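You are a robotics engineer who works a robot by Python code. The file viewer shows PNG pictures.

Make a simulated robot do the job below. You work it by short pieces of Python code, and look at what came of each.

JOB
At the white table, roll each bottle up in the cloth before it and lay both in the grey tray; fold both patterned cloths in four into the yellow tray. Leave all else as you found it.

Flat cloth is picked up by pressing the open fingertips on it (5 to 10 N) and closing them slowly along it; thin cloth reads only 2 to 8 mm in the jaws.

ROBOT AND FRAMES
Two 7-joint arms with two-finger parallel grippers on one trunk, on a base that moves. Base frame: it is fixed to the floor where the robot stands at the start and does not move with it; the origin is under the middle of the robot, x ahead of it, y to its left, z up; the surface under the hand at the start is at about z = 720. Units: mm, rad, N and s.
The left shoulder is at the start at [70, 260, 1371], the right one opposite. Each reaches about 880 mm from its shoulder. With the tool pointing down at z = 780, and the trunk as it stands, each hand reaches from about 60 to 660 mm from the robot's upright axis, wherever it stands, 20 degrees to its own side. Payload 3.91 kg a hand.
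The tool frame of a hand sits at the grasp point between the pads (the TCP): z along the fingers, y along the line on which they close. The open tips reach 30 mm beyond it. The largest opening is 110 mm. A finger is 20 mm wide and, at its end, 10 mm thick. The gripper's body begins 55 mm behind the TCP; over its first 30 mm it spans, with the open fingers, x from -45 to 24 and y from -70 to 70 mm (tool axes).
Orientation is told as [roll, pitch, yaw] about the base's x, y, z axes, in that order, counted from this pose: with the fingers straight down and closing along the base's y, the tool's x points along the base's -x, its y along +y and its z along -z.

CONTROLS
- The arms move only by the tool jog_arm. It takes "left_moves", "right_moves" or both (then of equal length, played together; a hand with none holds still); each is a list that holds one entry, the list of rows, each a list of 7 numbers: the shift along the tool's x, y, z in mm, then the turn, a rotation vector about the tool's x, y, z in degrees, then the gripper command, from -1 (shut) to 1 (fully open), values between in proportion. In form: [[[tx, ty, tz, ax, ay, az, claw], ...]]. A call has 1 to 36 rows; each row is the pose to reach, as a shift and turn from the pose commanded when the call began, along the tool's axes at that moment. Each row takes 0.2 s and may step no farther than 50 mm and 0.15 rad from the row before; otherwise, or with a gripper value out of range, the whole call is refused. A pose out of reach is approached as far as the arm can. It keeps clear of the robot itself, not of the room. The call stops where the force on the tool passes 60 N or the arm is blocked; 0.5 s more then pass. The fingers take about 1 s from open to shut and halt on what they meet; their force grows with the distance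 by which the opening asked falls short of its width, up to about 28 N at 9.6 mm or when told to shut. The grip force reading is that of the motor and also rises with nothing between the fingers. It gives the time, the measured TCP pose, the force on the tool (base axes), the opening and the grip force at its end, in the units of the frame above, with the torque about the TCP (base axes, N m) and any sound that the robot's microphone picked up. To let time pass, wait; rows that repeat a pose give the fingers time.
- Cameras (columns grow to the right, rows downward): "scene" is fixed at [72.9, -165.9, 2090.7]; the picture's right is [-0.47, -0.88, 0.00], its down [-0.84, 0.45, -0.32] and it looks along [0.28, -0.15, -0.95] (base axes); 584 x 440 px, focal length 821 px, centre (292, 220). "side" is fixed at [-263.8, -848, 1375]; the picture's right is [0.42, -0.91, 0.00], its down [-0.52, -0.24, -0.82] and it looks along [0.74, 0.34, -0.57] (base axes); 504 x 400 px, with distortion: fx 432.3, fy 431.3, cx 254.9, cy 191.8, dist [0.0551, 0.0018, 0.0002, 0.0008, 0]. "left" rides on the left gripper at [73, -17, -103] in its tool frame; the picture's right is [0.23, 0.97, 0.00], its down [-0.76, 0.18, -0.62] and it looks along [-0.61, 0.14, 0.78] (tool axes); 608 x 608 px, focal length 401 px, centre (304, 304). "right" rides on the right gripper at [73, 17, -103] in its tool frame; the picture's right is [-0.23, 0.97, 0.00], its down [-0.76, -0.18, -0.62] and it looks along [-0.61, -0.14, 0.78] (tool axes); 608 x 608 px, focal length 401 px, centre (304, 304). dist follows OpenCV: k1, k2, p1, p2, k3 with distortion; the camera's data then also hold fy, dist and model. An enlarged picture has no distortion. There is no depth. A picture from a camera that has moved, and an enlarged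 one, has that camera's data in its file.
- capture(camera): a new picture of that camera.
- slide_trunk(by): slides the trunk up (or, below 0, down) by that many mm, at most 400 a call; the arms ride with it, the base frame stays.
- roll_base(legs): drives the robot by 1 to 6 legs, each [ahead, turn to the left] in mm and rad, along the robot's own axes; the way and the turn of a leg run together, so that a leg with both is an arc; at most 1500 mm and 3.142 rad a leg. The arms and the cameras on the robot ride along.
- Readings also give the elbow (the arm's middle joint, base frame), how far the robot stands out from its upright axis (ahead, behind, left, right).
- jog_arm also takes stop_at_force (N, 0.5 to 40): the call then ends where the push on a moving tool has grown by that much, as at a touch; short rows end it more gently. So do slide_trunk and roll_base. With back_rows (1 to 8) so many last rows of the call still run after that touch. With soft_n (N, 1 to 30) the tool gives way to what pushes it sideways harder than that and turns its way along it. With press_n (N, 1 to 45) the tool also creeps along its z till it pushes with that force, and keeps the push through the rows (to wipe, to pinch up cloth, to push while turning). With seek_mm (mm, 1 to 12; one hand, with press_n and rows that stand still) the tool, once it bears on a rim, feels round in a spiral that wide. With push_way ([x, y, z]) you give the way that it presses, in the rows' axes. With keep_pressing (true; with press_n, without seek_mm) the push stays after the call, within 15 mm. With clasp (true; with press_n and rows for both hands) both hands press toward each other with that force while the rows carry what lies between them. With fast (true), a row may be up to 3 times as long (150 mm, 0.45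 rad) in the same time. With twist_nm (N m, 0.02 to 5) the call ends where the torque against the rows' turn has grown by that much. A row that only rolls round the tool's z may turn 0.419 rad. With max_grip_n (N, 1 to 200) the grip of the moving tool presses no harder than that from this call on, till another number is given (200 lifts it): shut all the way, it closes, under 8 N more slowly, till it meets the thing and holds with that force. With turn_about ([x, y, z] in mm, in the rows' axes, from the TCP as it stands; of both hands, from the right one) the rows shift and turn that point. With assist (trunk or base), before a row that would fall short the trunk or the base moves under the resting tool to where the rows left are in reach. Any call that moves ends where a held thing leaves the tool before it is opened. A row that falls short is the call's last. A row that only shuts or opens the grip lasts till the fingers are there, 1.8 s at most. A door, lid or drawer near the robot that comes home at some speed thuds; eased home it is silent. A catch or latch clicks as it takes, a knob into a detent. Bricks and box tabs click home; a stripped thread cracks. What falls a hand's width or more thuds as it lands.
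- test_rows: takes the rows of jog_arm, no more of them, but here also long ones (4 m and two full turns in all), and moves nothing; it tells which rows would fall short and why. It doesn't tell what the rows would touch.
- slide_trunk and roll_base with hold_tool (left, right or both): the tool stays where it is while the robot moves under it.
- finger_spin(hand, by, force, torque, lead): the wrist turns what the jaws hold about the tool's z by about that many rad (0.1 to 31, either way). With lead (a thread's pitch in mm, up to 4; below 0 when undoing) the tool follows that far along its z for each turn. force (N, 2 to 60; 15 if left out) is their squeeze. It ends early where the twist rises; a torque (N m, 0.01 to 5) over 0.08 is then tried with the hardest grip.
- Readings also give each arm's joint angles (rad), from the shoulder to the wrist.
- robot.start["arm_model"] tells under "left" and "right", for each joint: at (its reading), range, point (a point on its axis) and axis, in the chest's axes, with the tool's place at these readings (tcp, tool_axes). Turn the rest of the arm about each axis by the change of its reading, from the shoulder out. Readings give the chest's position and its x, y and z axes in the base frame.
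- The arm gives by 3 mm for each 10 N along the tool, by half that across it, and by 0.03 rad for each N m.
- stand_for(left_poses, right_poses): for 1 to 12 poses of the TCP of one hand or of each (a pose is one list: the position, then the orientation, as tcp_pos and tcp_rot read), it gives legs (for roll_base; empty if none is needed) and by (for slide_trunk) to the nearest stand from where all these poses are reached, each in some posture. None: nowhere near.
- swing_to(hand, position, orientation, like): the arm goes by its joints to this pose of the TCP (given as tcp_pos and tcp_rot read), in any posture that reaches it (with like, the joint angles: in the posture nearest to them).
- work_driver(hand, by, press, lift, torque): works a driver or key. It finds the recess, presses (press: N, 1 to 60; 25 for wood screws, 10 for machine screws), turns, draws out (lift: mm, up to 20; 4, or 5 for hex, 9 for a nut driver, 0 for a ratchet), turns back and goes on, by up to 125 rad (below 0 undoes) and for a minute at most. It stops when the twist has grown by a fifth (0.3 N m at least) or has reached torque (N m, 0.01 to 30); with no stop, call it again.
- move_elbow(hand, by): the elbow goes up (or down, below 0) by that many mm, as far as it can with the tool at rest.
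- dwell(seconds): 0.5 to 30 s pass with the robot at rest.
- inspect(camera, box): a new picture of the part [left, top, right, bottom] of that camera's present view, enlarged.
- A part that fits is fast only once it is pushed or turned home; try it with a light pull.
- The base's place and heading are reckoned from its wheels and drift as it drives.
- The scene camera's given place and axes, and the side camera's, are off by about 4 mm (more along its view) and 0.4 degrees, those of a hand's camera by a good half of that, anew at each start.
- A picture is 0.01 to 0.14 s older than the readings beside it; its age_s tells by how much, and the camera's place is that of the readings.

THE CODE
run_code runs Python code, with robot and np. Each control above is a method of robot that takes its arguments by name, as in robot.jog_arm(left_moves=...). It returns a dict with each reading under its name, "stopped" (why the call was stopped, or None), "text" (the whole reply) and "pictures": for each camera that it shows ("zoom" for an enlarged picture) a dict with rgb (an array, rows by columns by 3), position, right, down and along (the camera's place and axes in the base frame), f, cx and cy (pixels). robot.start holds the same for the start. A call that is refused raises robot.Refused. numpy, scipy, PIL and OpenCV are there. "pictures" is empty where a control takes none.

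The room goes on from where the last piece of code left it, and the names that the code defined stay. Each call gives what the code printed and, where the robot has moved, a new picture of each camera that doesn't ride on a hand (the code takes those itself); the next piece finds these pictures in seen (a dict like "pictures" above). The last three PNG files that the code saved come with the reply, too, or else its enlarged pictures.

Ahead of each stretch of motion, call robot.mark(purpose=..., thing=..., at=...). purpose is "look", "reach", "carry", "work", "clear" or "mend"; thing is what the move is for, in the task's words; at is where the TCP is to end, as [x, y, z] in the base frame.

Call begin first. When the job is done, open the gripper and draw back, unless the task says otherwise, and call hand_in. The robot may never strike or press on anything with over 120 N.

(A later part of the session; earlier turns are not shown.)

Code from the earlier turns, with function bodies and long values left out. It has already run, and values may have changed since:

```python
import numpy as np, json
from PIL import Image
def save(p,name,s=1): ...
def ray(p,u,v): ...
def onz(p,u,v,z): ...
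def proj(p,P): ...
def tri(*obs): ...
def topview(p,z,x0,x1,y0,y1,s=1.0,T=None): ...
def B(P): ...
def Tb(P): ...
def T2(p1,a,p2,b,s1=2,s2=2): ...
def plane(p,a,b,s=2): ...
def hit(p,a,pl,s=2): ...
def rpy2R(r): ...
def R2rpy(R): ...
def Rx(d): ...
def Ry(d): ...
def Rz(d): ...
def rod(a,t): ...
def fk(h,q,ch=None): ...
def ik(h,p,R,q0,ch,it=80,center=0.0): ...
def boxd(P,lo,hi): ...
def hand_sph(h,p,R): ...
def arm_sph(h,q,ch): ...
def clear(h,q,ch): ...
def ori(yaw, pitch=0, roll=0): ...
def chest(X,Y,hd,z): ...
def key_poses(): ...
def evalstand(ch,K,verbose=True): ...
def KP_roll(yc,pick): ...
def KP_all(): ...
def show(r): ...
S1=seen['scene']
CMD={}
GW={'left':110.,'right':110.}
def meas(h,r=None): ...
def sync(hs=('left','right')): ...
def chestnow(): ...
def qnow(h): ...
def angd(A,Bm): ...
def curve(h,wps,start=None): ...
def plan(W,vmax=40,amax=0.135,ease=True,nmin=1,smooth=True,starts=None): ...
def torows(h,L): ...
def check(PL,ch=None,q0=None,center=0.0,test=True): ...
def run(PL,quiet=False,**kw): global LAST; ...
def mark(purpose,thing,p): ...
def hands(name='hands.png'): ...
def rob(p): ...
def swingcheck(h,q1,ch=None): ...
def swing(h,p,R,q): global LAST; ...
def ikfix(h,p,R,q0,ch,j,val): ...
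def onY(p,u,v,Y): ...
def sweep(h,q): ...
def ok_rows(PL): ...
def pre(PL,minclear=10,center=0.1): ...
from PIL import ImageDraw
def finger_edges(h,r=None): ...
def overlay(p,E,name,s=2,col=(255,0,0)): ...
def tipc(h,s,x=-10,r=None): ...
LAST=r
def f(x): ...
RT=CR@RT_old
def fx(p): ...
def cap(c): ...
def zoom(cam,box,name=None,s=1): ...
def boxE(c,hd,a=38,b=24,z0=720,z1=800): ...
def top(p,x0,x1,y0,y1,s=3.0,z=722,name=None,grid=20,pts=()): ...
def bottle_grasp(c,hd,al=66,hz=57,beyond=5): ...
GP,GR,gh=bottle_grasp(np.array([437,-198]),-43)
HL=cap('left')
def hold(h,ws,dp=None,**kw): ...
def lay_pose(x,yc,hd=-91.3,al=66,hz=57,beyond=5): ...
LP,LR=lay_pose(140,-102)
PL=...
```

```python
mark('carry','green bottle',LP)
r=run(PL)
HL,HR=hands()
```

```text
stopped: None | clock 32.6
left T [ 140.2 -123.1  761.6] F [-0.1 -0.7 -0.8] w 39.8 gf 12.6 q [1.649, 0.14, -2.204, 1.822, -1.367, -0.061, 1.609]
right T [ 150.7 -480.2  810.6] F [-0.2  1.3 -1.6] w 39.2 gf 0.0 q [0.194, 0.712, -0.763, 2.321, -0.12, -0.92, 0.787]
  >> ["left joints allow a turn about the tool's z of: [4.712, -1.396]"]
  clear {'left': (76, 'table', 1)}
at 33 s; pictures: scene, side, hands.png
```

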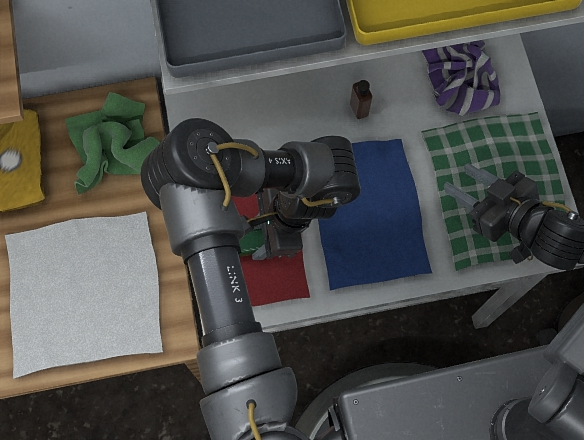

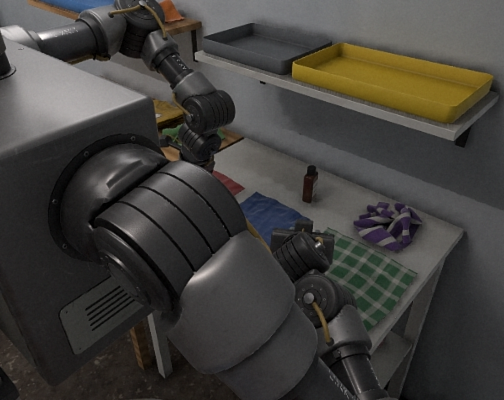

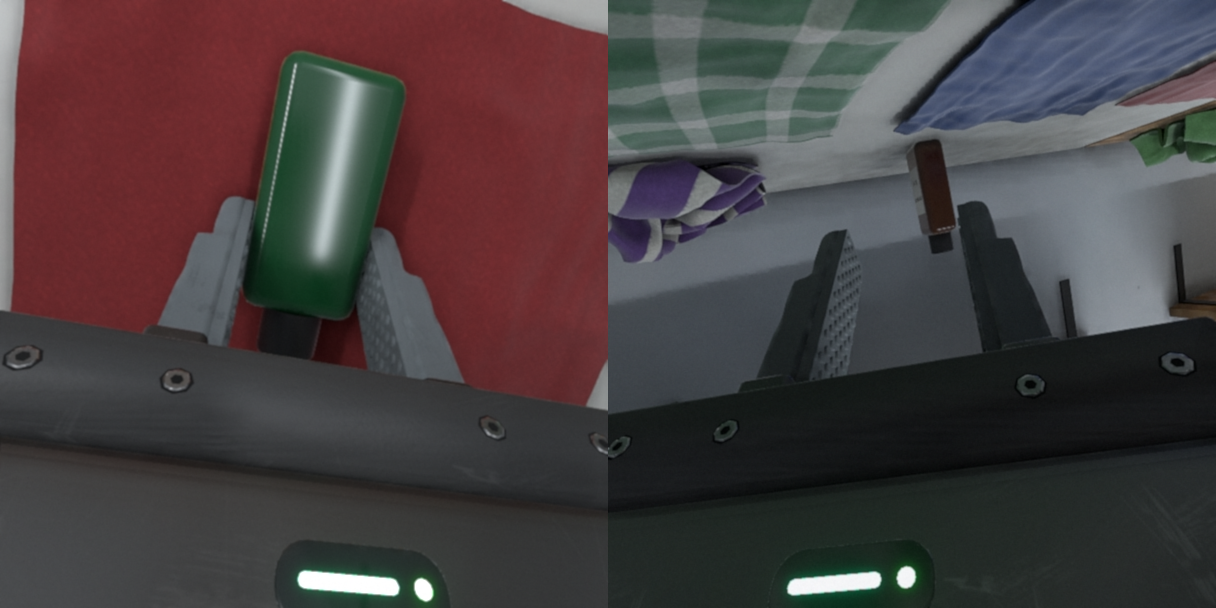

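```python
p,R=CMD['left']
r=run({'left':[(p+[0,0,-2*i],R,0) for i in range(1,7)]},stop_at_force=2.5)
HL=cap('left'); save(HL,'z1.png',1.2)
```

```text
resync left off [ 0.4 -0.6  1.8] 0.003
stopped: stopped in row 6 (left hand): the force on the tool changed by as much as was asked; the commanded pose now lies on the row's line, as far along as the tool got | clock 34.4
left T [ 140.  -123.8  753. ] F [-0.1  0.6  0.9] w 39.8 gf 13.6 q [1.658, 0.112, -2.267, 1.808, -1.302, -0.052, 1.614]
right T [ 150.6 -480.5  810.5] F [-0.4  1.  -1.5] w 39.2 gf 0.0 q [0.188, 0.71, -0.763, 2.318, -0.115, -0.915, 0.78]
  >> ["left joints allow a turn about the tool's z of: [4.712, -1.396]", "stopped in row 6 (left hand): the force on the tool changed by as much as was asked; the commanded pose now lies on the row's line, as far along as the tool got"]
  clear {'left': (68, 'table', 1)}
at 34 s; pictures: scene, side, z1.png
```

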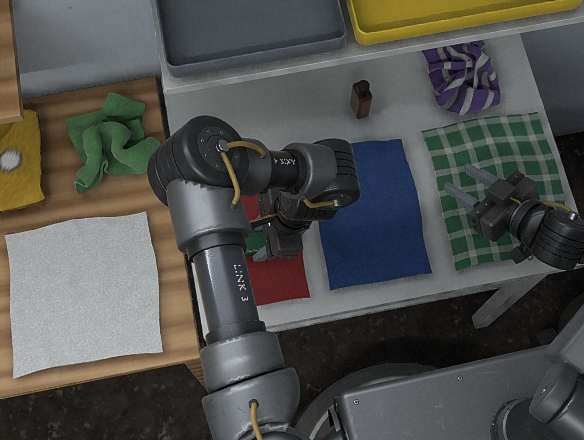

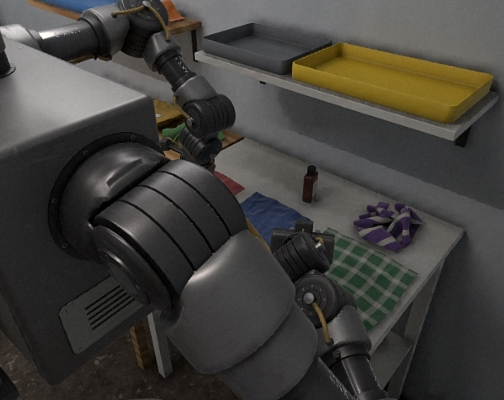

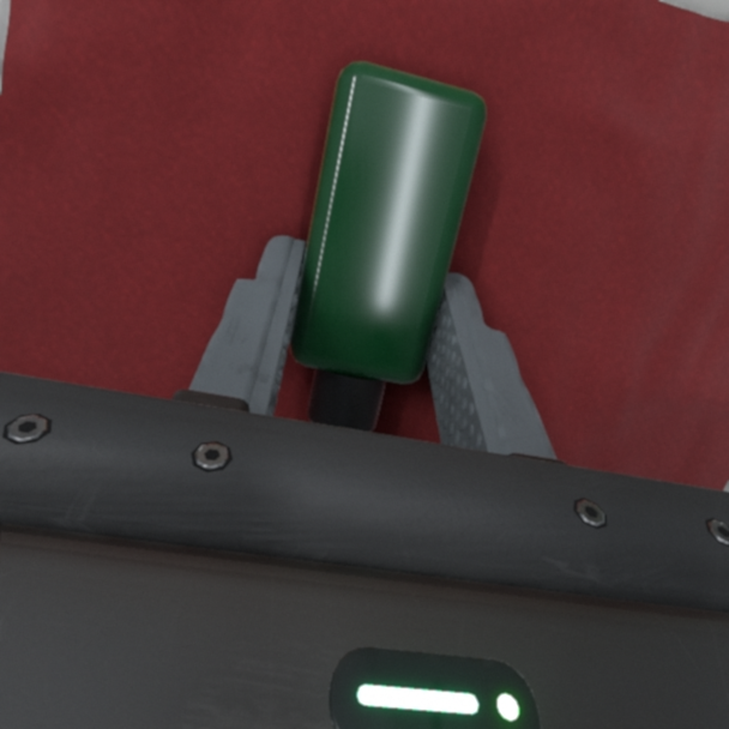

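```python
def armgap(ql,qr,ch):
    A,ra=arm_sph('left',ql,ch); Bq,rb=arm_sph('right',qr,ch)
    return (np.linalg.norm(A[:,None]-Bq[None],axis=2)-ra[:,None]-rb[None]).min()
def pre(PL,minclear=10,center=0.1,mingap=10):
    ch=chestnow(); good=True; Q={}
    n=len(next(iter(PL.values())))
    for h in ('left','right'):
        if h not in PL: Q[h]=[qnow(h)]*n; continue
        L=PL[h]; q=qnow(h); worst=(1e9,); me=0; Q[h]=[]
        for i,(p,R,w) in enumerate(L):
            q,ep,er=ik(h,p,R,q,ch,it=40,center=center); c=clear(h,q,ch); me=max(me,ep); Q[h].append(q)
            if c[0]<worst[0]: worst=c+(i,)
        print(h,'rows',len(L),'min clear',worst,'max err %.1f'%me,'q',np.round(q,2).tolist(),'elbow',fk(h,q,ch)[2][3].round())
        good&=worst[0]>=minclear
    g=min(armgap(a,b,ch) for a,b in zip(Q['left'],Q['right'])); print('arm gap',round(g))
    return ok_rows(PL) and good and g>=mingap
def tcp_for(c,R,edge=10): return np.array(c,float)-R@np.array([edge,0,30.])
def contact(h,edge=10):
    p,R=meas(h); return p+R@np.array([edge,0,30.])
def cat(*PLs): return {h:sum((P[h] for P in PLs),[]) for h in PLs[0]}
def ends(PL): return {h:L[-1] for h,L in PL.items()}
LEAN=35; RL=ori(-91.3,LEAN); RR=ori(88.7,LEAN)
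cL=np.array([39+7+14,-99+50,721.]); cR=np.array([37+7+14,-99-50,721.])
p,R=CMD['left']; pr,Rr=CMD['right']
P1={'left':[(p,R,47),(p,R,54)],'right':[(pr,Rr,40)]*2}
P2=plan({'left':[(p+[0,-3,38],R,54),(tcp_for(cL+[30,-25,50],ori(-91.3,10)),ori(-91.3,10),36),(tcp_for(cL+[0,0,22],RL),RL,28),(tcp_for(cL+[0,0,7],RL),RL,28)],
         'right':[(pr+[-8,12,0],ori(34,60),40),(np.array([80,-300,805.]),ori(65,45),32),(tcp_for(cR+[0,-4,24],RR),RR,28),(tcp_for(cR+[0,0,7],RR),RR,28)]},starts=ends(P1))
PL=cat(P1,P2); good=pre(PL)
if good:
    mark('reach','near edge of the red cloth',PL['left'][-1][0]); r=run(PL); HL,HR=hands()
```

```text
left rows 13 min clear (53, 'table', 0, 12) max err 0.0 q [0.96, 1.16, -1.34, 2.03, -0.96, 0.11, 0.69] elbow [-113.  257. 1037.]
right rows 13 min clear (47, 'table', 0, 0) max err 0.0 q [1.09, -0.04, -1.54, 1.67, -0.98, -0.51, 1.45] elbow [  97. -544.  959.]
arm gap 115
test: every row is in reach
stopped: None | clock 38.0
left T [ 59.8 -39.5 758.2] F [ 0.2 -0.8  0.2] w 28.0 gf 0.0 q [1.518, 1.131, -2.131, 2.051, -0.602, 0.159, 0.757]
right T [  56.8 -157.5  757.3] F [ 0.1  0.7 -0.4] w 28.2 gf 0.1 q [0.983, -0.052, -1.395, 1.656, -1.105, -0.578, 1.382]
  >> ["left joints allow a turn about the tool's z of: [3.665, -2.269]", "right joints allow a turn about the tool's z of: [1.745, -5.061]"]
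  clear {'left': (52, 'table', 0), 'right': (52, 'table', 0)}
at 38 s; pictures: scene, side, hands.png
```

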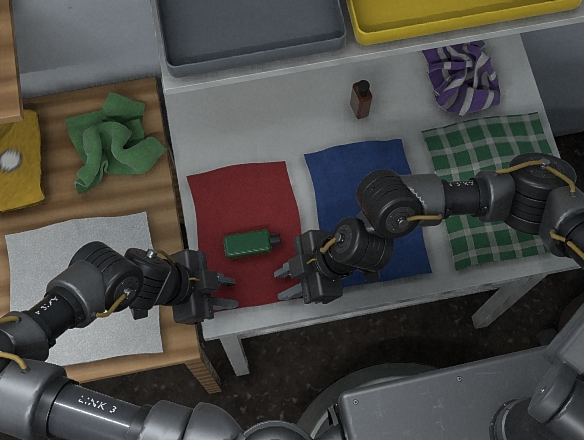

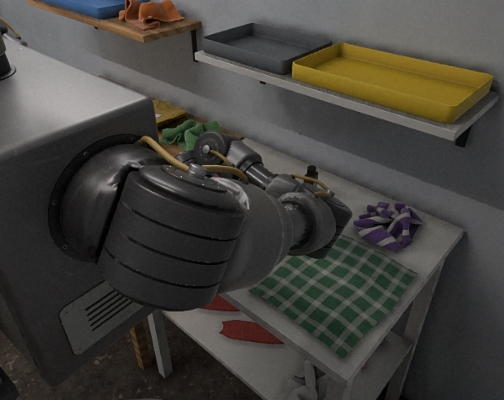

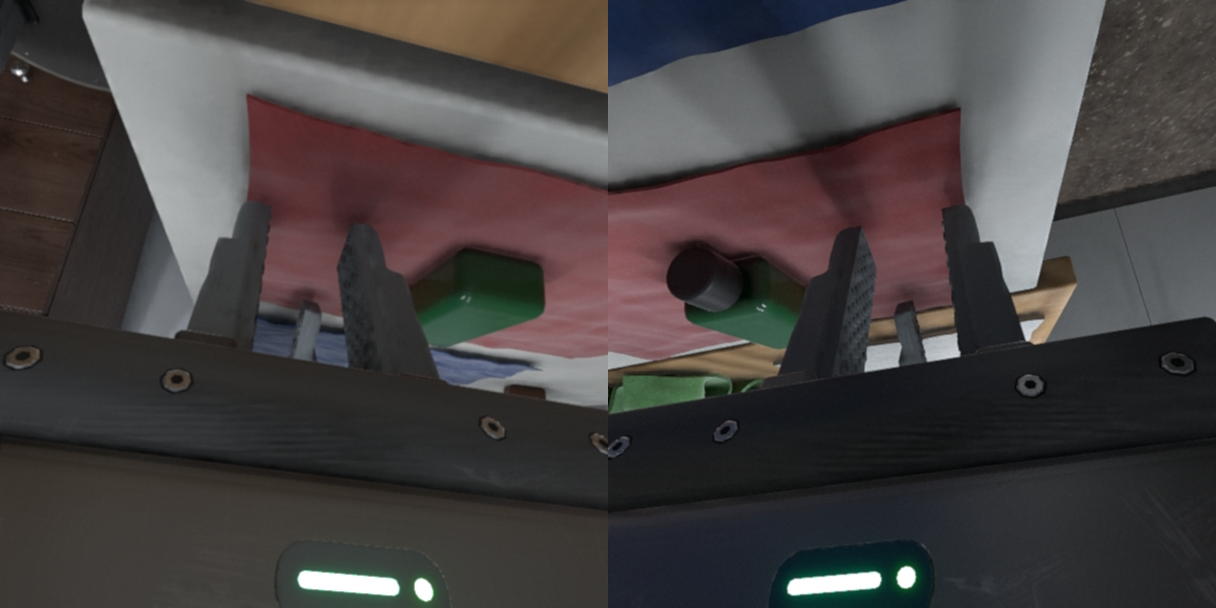

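```python
print(Tb(onz(HL,247,94,722)),Tb(onz(HL,249,190,722)),Tb(onz(HR,352,107,722)),Tb(onz(HR,354,195,722)),contact('left'),contact('right'))
def pinch(hs,shift,w0=None,press=7,still=4,step=5.5,**kw):
    """press down, close slowly; shift[h] = direction the TCP moves by half of the closing"""
    PL={}
    for h in hs:
        p,R=CMD[h]; w=GW[h]; n=int(np.ceil(max(GW[k] for k in hs)/step))
        ws=[w]*still+list(np.linspace(w,0,n+1)[1:])+[0]
        PL[h]=[(p+np.array(shift[h],float)*(w-max(x,4))/2,R,x) for x in ws]
    pw=CMD[hs[0]][1].T@np.array([0,0,-1.])
    return run(PL,press_n=press,push_way=[round(float(x),3) for x in pw],max_grip_n=200,**kw)
mark('work','near edge of the red cloth',CMD['left'][0]+[12,0,-7])
r=pinch(['left','right'],{'left':[1,0,0],'right':[1,0,0]})
print(contact('left'),contact('right')); HL,HR=hands()
```

```text
[ 34.2  -4.1 722. ] [ 36.  -48.9 722. ] [  31.6 -188.7  722. ] [  35.1 -145.8  722. ] [ 59.6 -48.6 727.9] [  57.1 -148.5  727. ]
 resync left off [-1.5  0.1 -6.5] 0.004
 resync right off [-1.9  0.1 -7.3] 0.01
stopped: None | clock 40.8
left T [ 70.7 -39.8 751.8] F [-1.1 -0.9  7.1] w 1.7 gf 27.8 q [1.499, 1.105, -2.121, 2.002, -0.593, 0.18, 0.754]
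right T [  67.9 -157.9  751. ] F [-1.   0.5  7.8] w 1.7 gf 28.0 q [0.977, -0.044, -1.391, 1.611, -1.068, -0.548, 1.312]
  >> ["left joints allow a turn about the tool's z of: [3.665, -2.269]", "right joints allow a turn about the tool's z of: [1.92, -5.061]"]
  clear {'left': (46, 'table', 0), 'right': (45, 'table', 0)}
[ 70.5 -49.  721.5] [  68.1 -148.6  720.8]
at 41 s; pictures: scene, side, hands.png
```

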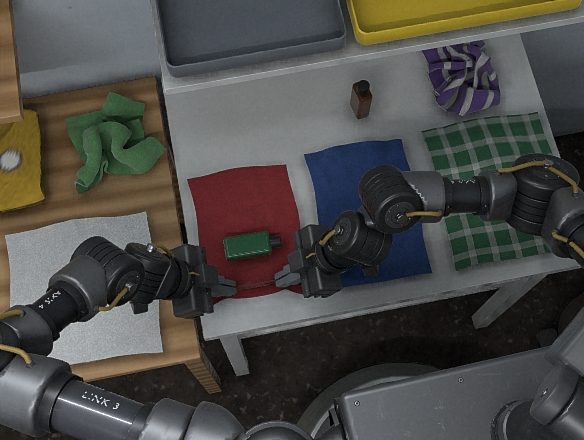

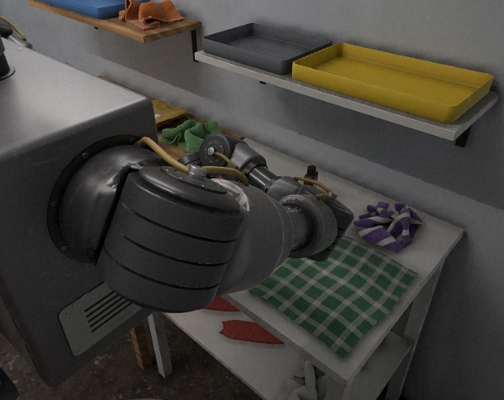

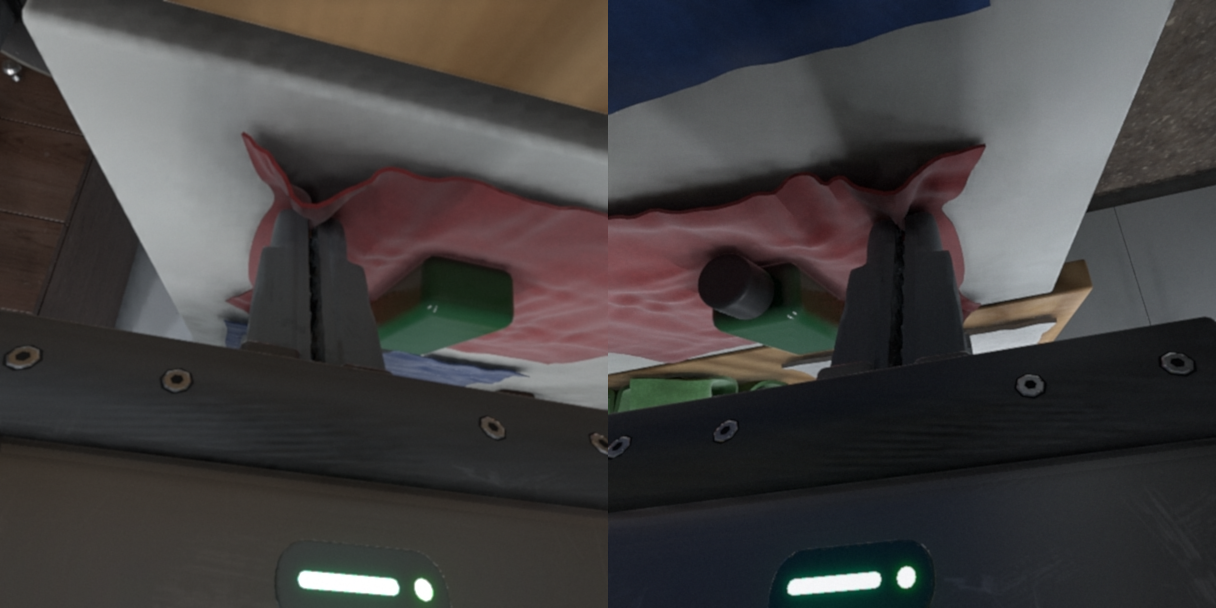

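```python
def run(PL,quiet=False,**kw):
    global LAST
    n=len(next(iter(PL.values())))
    k=int(np.ceil(n/36)); m=int(np.ceil(n/k))
    for i in range(0,n,m):
        r=robot.jog_arm(**{h+'_moves':[torows(h,L[i:i+m])] for h,L in PL.items()},**kw); LAST=r
        for h,L in PL.items():
            p,R,w=L[i:i+m][-1]; GW[h]=w
            mp,mR=meas(h); F=np.array(r[h+'_force'])@RT
            if np.linalg.norm(F)>4:
                fz=F@mR[:,2]*mR[:,2]; mp=mp-0.3*fz-0.15*(F-fz)
            off=mp-p
            if r['stopped'] or 'press_n' in kw or np.linalg.norm(off)>2.0 or angd(mR,R)>0.03:
                if not quiet: print(' resync',h,'off',off,round(angd(mR,R),3))
                CMD[h]=(mp,R if angd(mR,R)<0.02 else mR)
            else: CMD[h]=(np.array(p),R)
        if r['stopped']: break
    if not quiet:
        show(r)
        ex=[l for l in r['text'].split('\n') if not any(l.startswith(k) for k in ('clock','left_','right_','trunk travel','robot x','stands out','chest','left joints','right joints'))]
        if ex: print('  >>',ex)
        print('  clear',{h:clear(h,qnow(h),chestnow()) for h in PL},'tips',{h:contact(h).round(1).tolist() for h in PL})
    return r
for h in CMD: CMD[h]=(CMD[h][0]+[0,0,-1.8],CMD[h][1])
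Zs=zoom('scene',[180,200,340,320]); top(Zs,20,220,-230,20,4,z=735,name='z1.png')
def flapW(path,yL,yR,dxR=-2.3):
    W={'left':[],'right':[]}
    for x,z,roll,w in path:
        for h,y,R,dx in (('left',yL,RL,0),('right',yR,RR,dxR)):
            Rr=Ry(roll)@R; W[h].append((tcp_for([x+dx,y-0.023*(x-70),z],Rr),Rr,w))
    return W
PL=plan(flapW([(76,738,2,0),(92,756,8,0),(116,764,15,0),(140,754,22,0)],-49,-149),vmax=16)
print(pre(PL))
```

```text
left rows 8 min clear (52, 'table', 0, 0) max err 0.0 q [1.42, 0.82, -1.8, 1.46, -1.13, 0.65, 0.74] elbow [  16.  180. 1083.]
right rows 8 min clear (35, 'shelf', 17, 7) max err 0.0 q [1.28, -0.1, -1.58, 1.14, -0.98, 0.23, 1.4] elbow [ 119. -522. 1024.]
arm gap 115
test: every row is in reach
True
at 41 s; pictures: scene, side, z1.png
```

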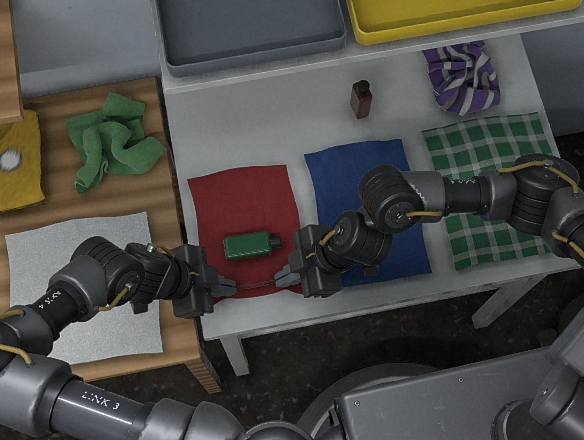

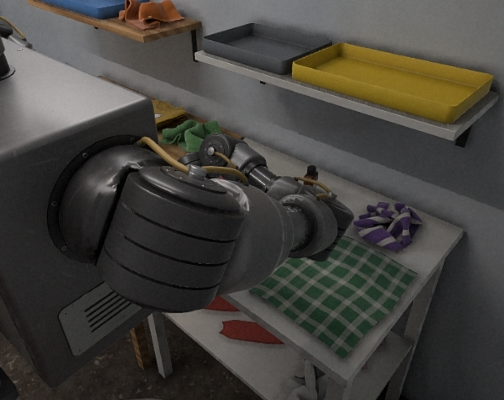

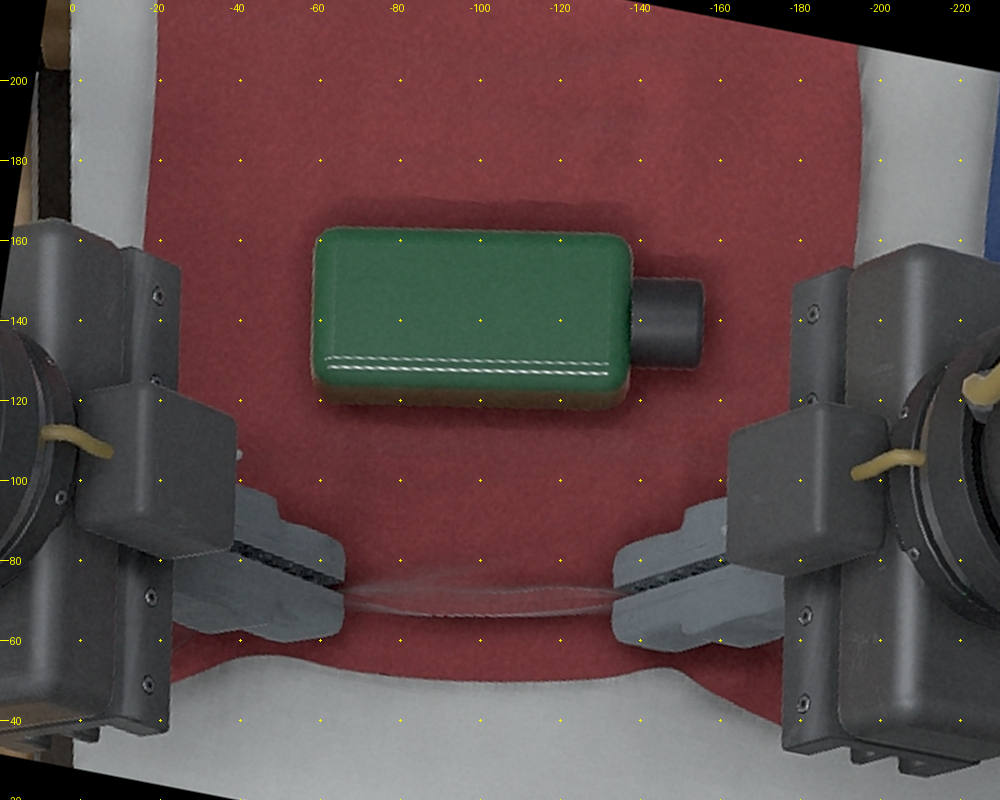

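```python
PL=plan(flapW([(75,739,2,0),(92,760,8,0),(120,768,15,0),(148,753,22,0)],-49,-149),vmax=16)
if pre(PL):
    mark('work','red cloth over the green bottle',PL['left'][-1][0]); r=run(PL); HL,HR=hands()
    Zs=zoom('scene',[180,180,340,300]); top(Zs,20,240,-230,20,4,z=745,name='z1.png')
```

```text
left rows 9 min clear (52, 'table', 0, 0) max err 0.0 q [1.43, 0.79, -1.82, 1.42, -1.13, 0.67, 0.73] elbow [  22.  174. 1084.]
right rows 9 min clear (29, 'shelf', 17, 8) max err 0.0 q [1.29, -0.12, -1.59, 1.1, -0.98, 0.26, 1.38] elbow [ 119. -518. 1027.]
arm gap 115
test: every row is in reach
 resync right off [ 1.5 -0.  -1.9] 0.002
stopped: None | clock 43.3
left T [160.9 -41.4 780. ] F [ 0.9 -1.  -0.1] w 1.7 gf 27.9 q [1.574, 0.764, -2.122, 1.47, -0.864, 0.756, 0.857]
right T [ 158.4 -159.8  779.3] F [ 0.5  0.9 -0.2] w 1.8 gf 27.7 q [1.148, -0.152, -1.271, 0.984, -1.23, 0.042, 1.159]
  clear {'left': (67, 'wshelf', 17), 'right': (18, 'shelf', 17)} tips {'left': [149.3, -50.4, 752.0], 'right': [147.2, -150.9, 751.1]}
at 43 s; pictures: scene, side, hands.png, z1.png
```

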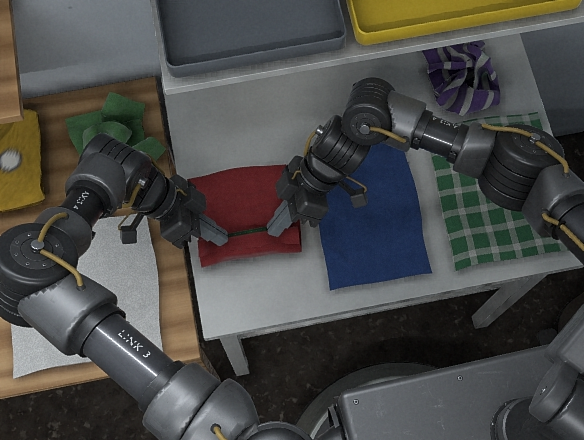

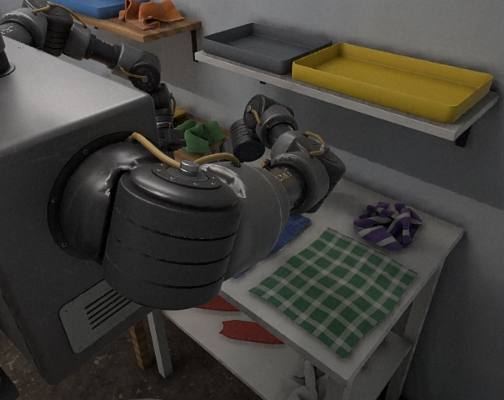

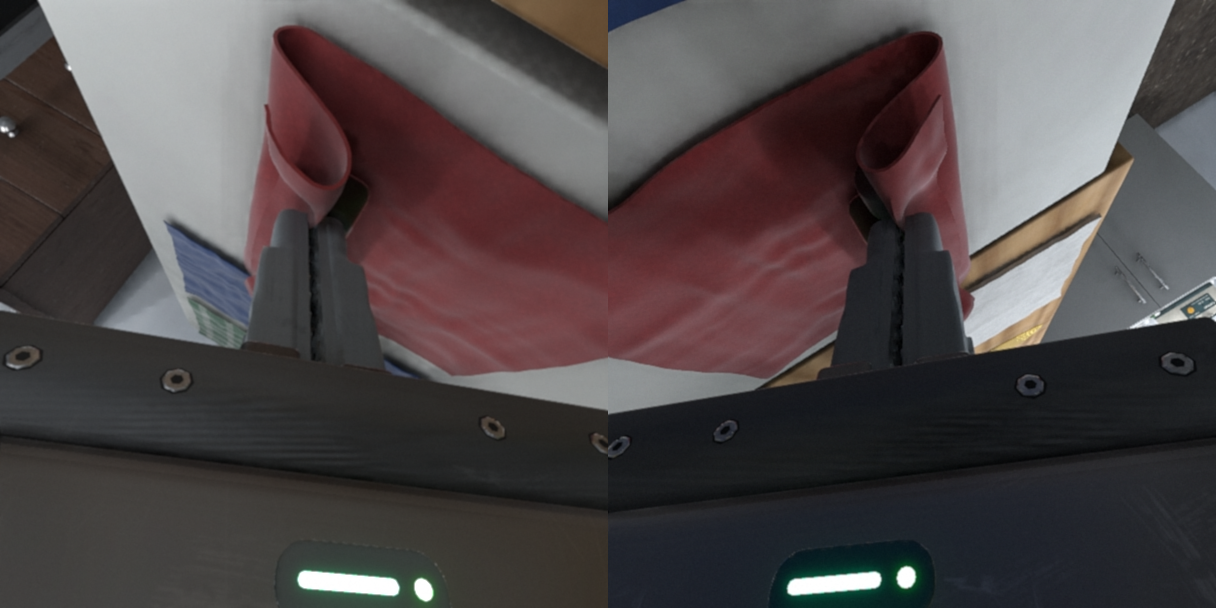

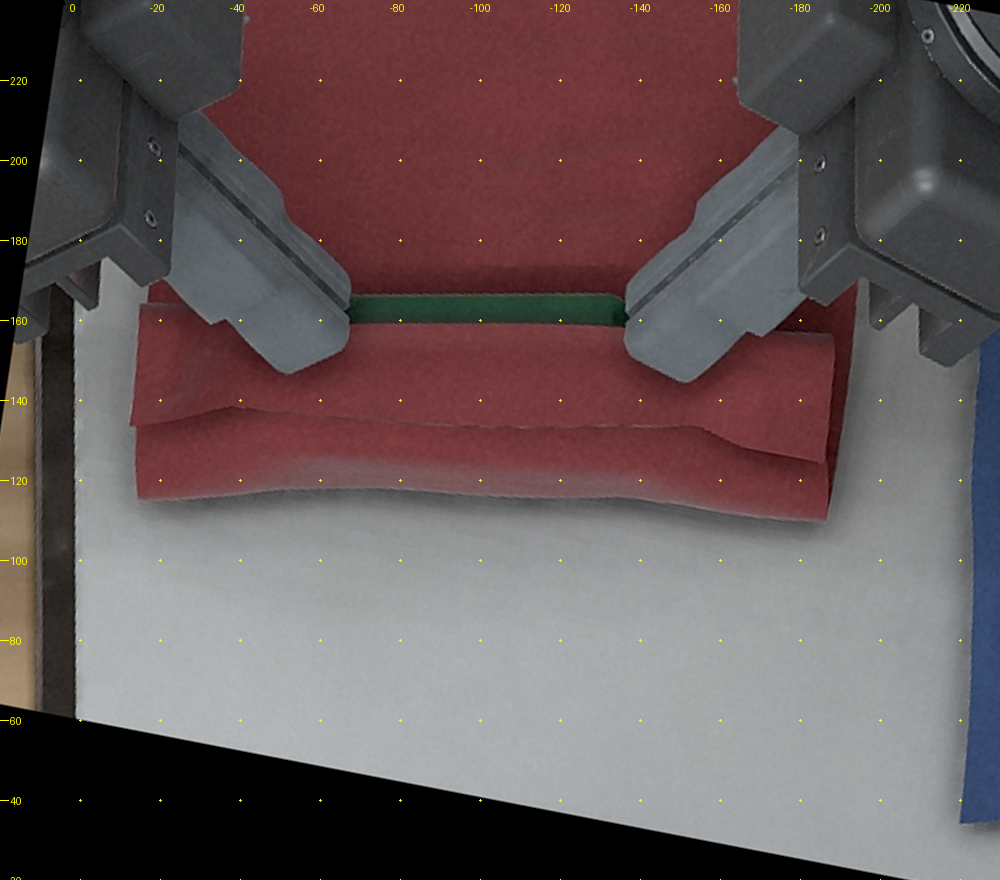

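```python
def flapW(path,yL,yR,dxR=-2.3):
    W={'left':[],'right':[]}
    for x,z,roll,lean,w in path:
        for h,y,hd,dx in (('left',yL,-91.3,0),('right',yR,88.7,dxR)):
            Rr=Ry(roll)@ori(hd,lean); W[h].append((tcp_for([x+dx,y-0.023*(x-70),z],Rr),Rr,w))
    return W
PL=plan(flapW([(156,752,19,35,12),(172,751,12,37,24),(196,750,3,39,28),(222,756,0,40,28)],-49,-149),vmax=11)
if pre(PL):
    mark('work','red cloth over the green bottle',PL['left'][-1][0]); r=run(PL); HL,HR=hands()
    Zs=zoom('scene',[170,150,350,290]); top(Zs,80,320,-230,20,4,z=735,name='z1.png')
Zg2=zoom('scene',[40,70,200,200]); top(Zg2,250,520,-20,260,3,z=735,name='z2.png')
```

```text
left rows 7 min clear (47, 'wshelf', 17, 6) max err 0.0 q [1.29, 0.87, -1.56, 1.42, -1.0, 0.47, 0.54] elbow [  -1.  193. 1060.]
right rows 7 min clear (25, 'shelf', 17, 0) max err 0.0 q [1.2, -0.04, -1.43, 1.18, -0.91, -0.11, 1.07] elbow [ 117. -547. 1000.]
arm gap 115
test: every row is in reach
stopped: None | clock 45.0
left T [223.  -40.5 784.6] F [ 0.4 -0.5 -0.1] w 28.9 gf 0.0 q [1.525, 0.846, -2.019, 1.475, -0.649, 0.581, 0.714]
right T [ 219.2 -164.2  785.6] F [ 0.3  0.9 -0.6] w 29.2 gf 0.0 q [1.136, -0.049, -1.299, 1.155, -0.99, -0.182, 0.981]
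  clear {'left': (56, 'wshelf', 17), 'right': (25, 'shelf', 17)} tips {'left': [222.8, -52.2, 755.2], 'right': [219.5, -152.5, 756.2]}
at 45 s; pictures: scene, side, hands.png, z1.png, z2.png
```

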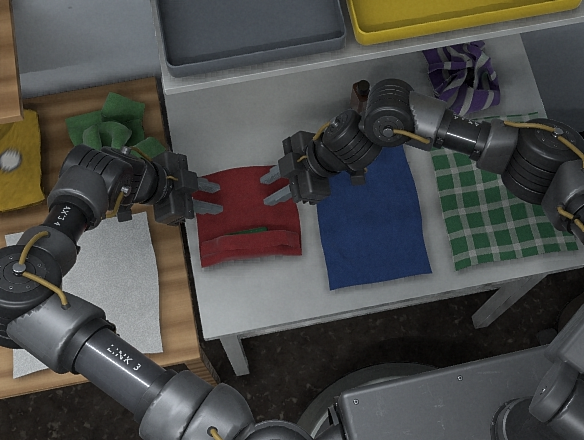

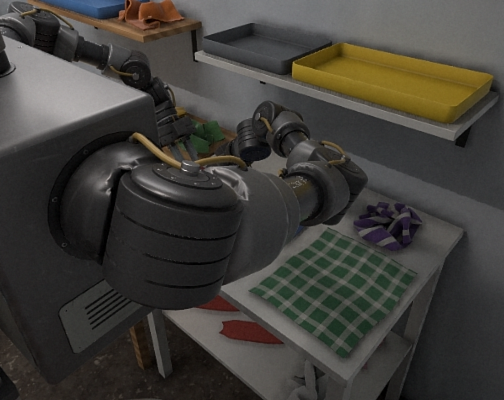

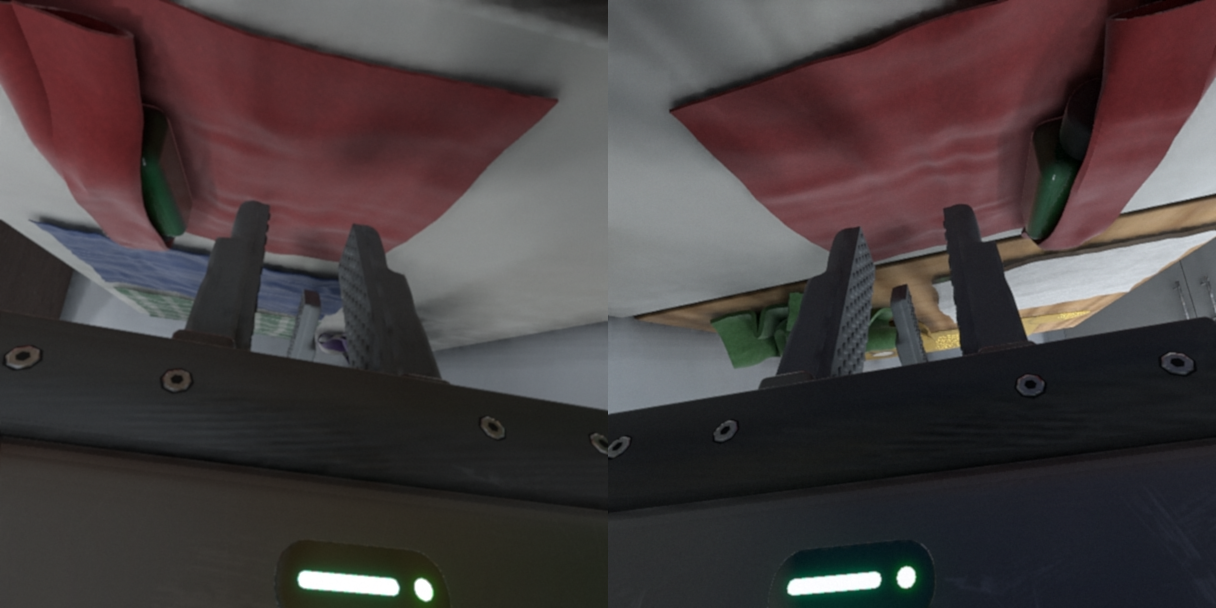

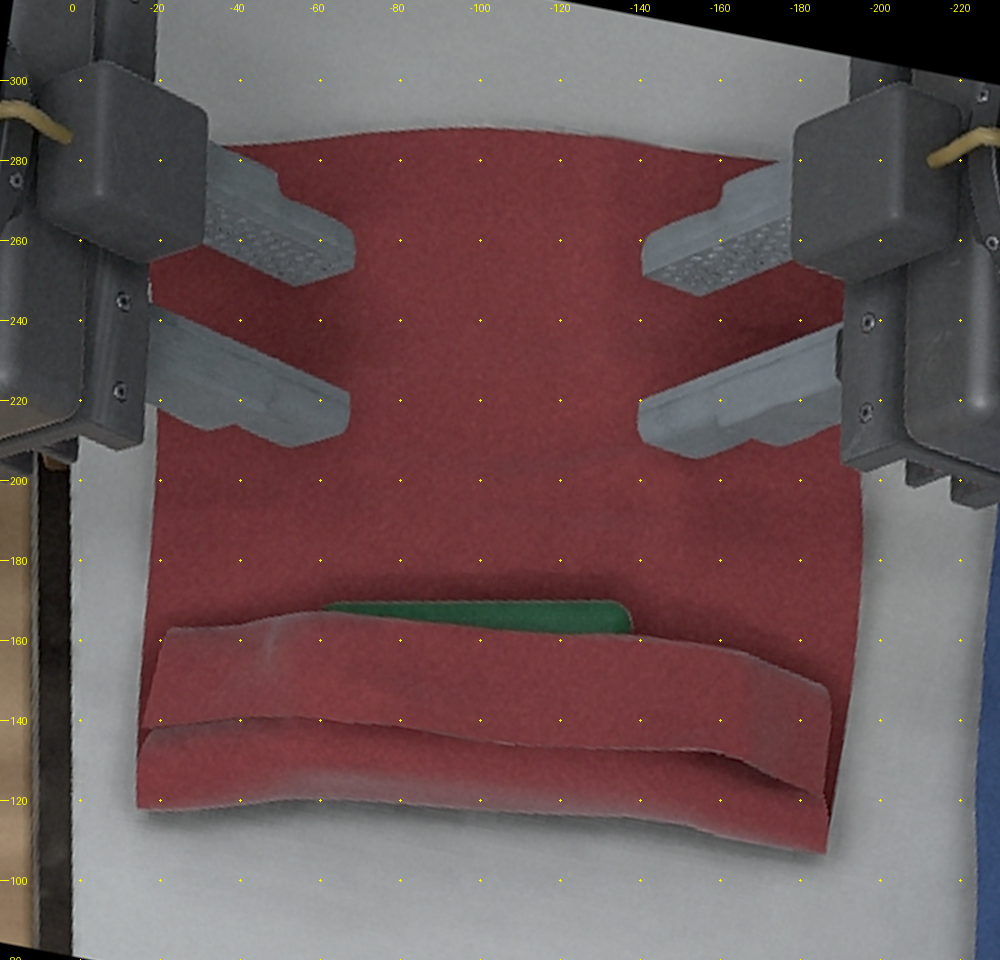

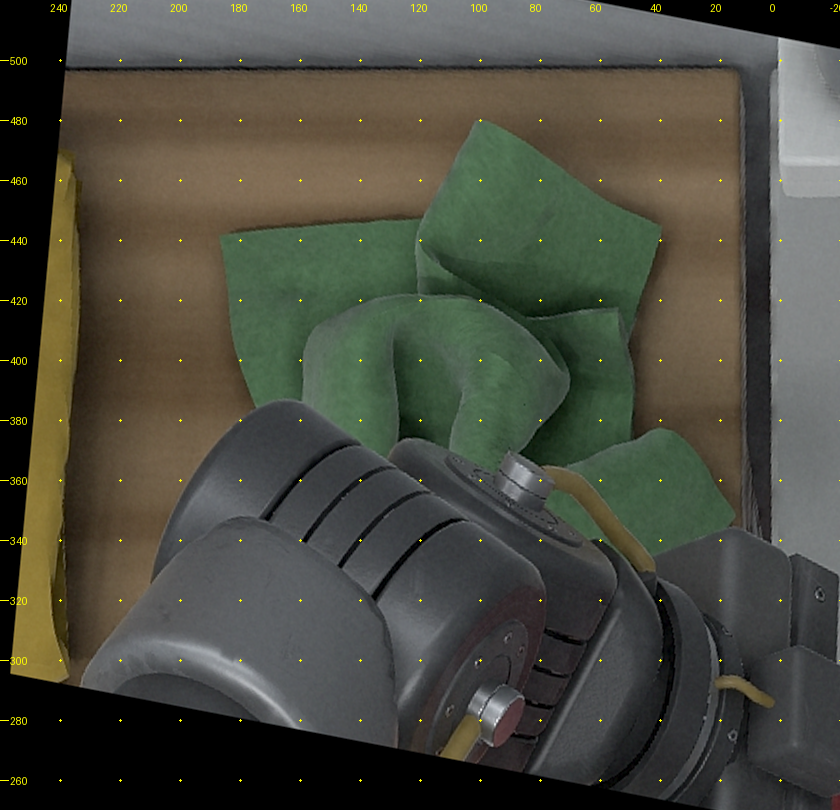

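```python
def pairW(path,yL,yR,xref=140,dxR=-1.5,dzR=-0.7):
    W={'left':[],'right':[]}
    for x,z,roll,lean,w in path:
        for h,y,hd,dx,dz in (('left',yL,-91.3,0,0),('right',yR,88.7,dxR,dzR)):
            Rr=Ry(roll)@ori(hd,lean); W[h].append((tcp_for([x+dx,y-0.023*(x-xref),z+dz],Rr),Rr,w))
    return W
PL=plan(pairW([(185,768,0,40,22),(150,764,0,40,20),(147,753,0,40,20)],-66,-131,dxR=-3),vmax=25)
if pre(PL):
    mark('mend','hem of the red cloth',PL['left'][-1][0]); r=run(PL)
    PL={h:[(CMD[h][0]+[0,0,-1.5*i],CMD[h][1],20) for i in range(1,6)] for h in CMD}
    r=run(PL,stop_at_force=1.5)
    HL,HR=hands()
```

```text
left rows 5 min clear (60, 'wshelf', 17, 0) max err 0.0 q [1.15, 1.02, -1.43, 1.76, -0.97, 0.3, 0.66] elbow [ -54.  229. 1045.]
right rows 5 min clear (31, 'shelf', 17, 0) max err 0.0 q [1.13, -0.04, -1.44, 1.43, -0.91, -0.31, 1.22] elbow [ 106. -547.  976.]
arm gap 98
test: every row is in reach
 resync left off [ 2.   0.2 -1.5] 0.006
stopped: None | clock 47.2
left T [149.3 -54.3 780.9] F [ 0.8 -1.  -0.2] w 17.8 gf 0.1 q [1.513, 0.99, -2.023, 1.785, -0.611, 0.391, 0.775]
right T [ 143.2 -143.   781.5] F [ 0.4  1.3 -0.6] w 21.4 gf 0.1 q [1.063, -0.047, -1.33, 1.414, -0.99, -0.365, 1.152]
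  clear {'left': (64, 'table', 0), 'right': (65, 'table', 0)} tips {'left': [149.0, -66.0, 751.5], 'right': [143.4, -131.4, 752.1]}
 resync left off [ 0.  -0.4  5.4] 0.006
 resync right off [-0.5  0.3  4.7] 0.004
stopped: stopped in row 4 (left hand): the force on the tool changed by as much as was asked; the commanded pose now lies on the row's line, as far along as the tool got | clock 48.5
left T [149.3 -54.7 778.8] F [ 1.  -0.7  1.2] w 20.8 gf 0.1 q [1.508, 0.986, -2.021, 1.78, -0.609, 0.391, 0.773]
right T [ 143.3 -142.5  778.9] F [ 0.3  1.  -0.7] w 21.4 gf 0.1 q [1.059, -0.049, -1.332, 1.407, -0.984, -0.363, 1.143]
  >> ["stopped in row 4 (left hand): the force on the tool changed by as much as was asked; the commanded pose now lies on the row's line, as far along as the tool got"]
  clear {'left': (62, 'table', 0), 'right': (63, 'table', 0)} tips {'left': [149.1, -66.5, 749.4], 'right': [143.6, -130.8, 749.5]}
at 48 s; pictures: scene, side, hands.png
```

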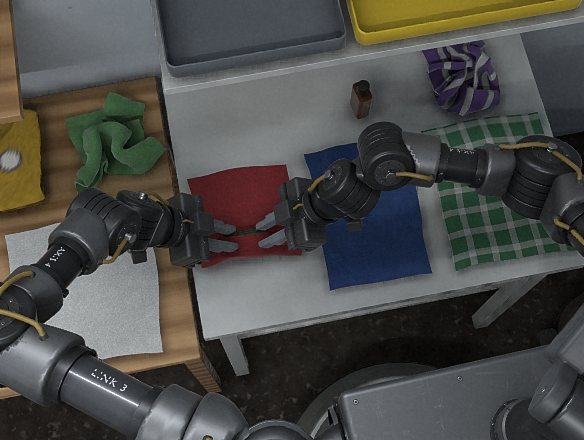

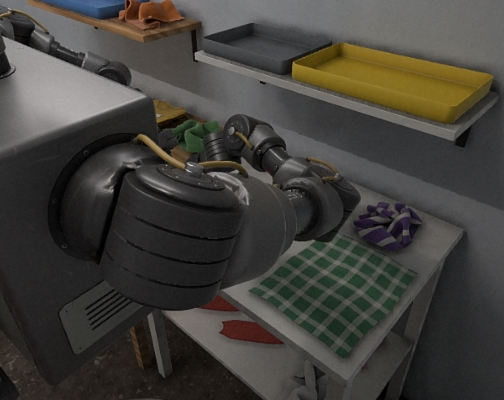

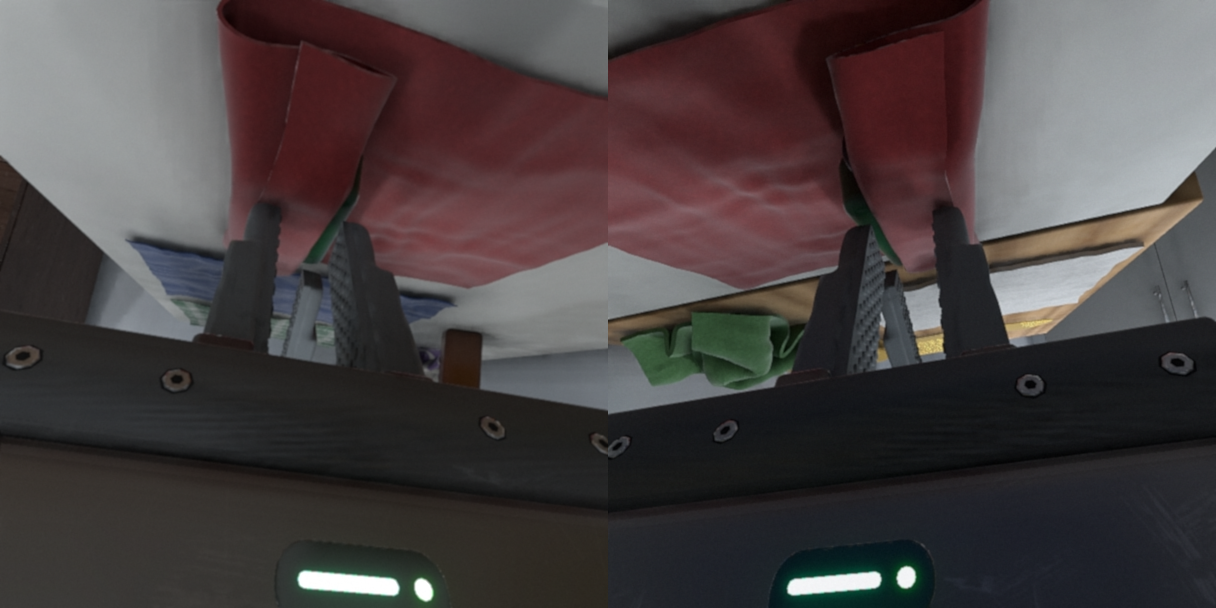

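```python
W={}
for h,dz in (('left',0),('right',-0.9)):
    p,R=CMD[h]; W[h]=[(p+[4,0,dz],R,21),(p+[27,0,dz],R,21),(p+[38,0,dz-4],R,21),(p+[48,0,dz-12],R,21),(p+[64,0,dz-15],R,21)]
PL=plan(W,vmax=8)
if pre(PL):
    mark('mend','hem of the red cloth',PL['left'][-1][0]); r=run(PL); HL,HR=hands()
    Zs=zoom('scene',[170,150,350,290]); top(Zs,80,320,-230,20,4,z=735,name='z1.png')
```

```text
left rows 10 min clear (48, 'table', 0, 8) max err 0.0 q [1.22, 0.85, -1.52, 1.45, -0.98, 0.41, 0.55] elbow [  -4.  190. 1041.]
right rows 10 min clear (47, 'table', 0, 8) max err 0.0 q [1.14, -0.09, -1.4, 1.11, -0.9, -0.16, 1.0] elbow [ 104. -525.  980.]
arm gap 98
test: every row is in reach
stopped: None | clock 51.1
left T [212.3 -55.4 764.1] F [ 0.9 -0.9  0.1] w 20.8 gf 0.0 q [1.473, 0.838, -2.002, 1.503, -0.623, 0.527, 0.733]
right T [ 206.5 -142.7  763.4] F [ 0.6  1.1 -0.8] w 21.4 gf 0.0 q [1.107, -0.099, -1.335, 1.1, -0.937, -0.192, 0.956]
  clear {'left': (48, 'table', 0), 'right': (47, 'table', 0)} tips {'left': [211.9, -67.1, 734.7], 'right': [206.8, -130.9, 734.0]}
at 51 s; pictures: scene, side, hands.png, z1.png
```

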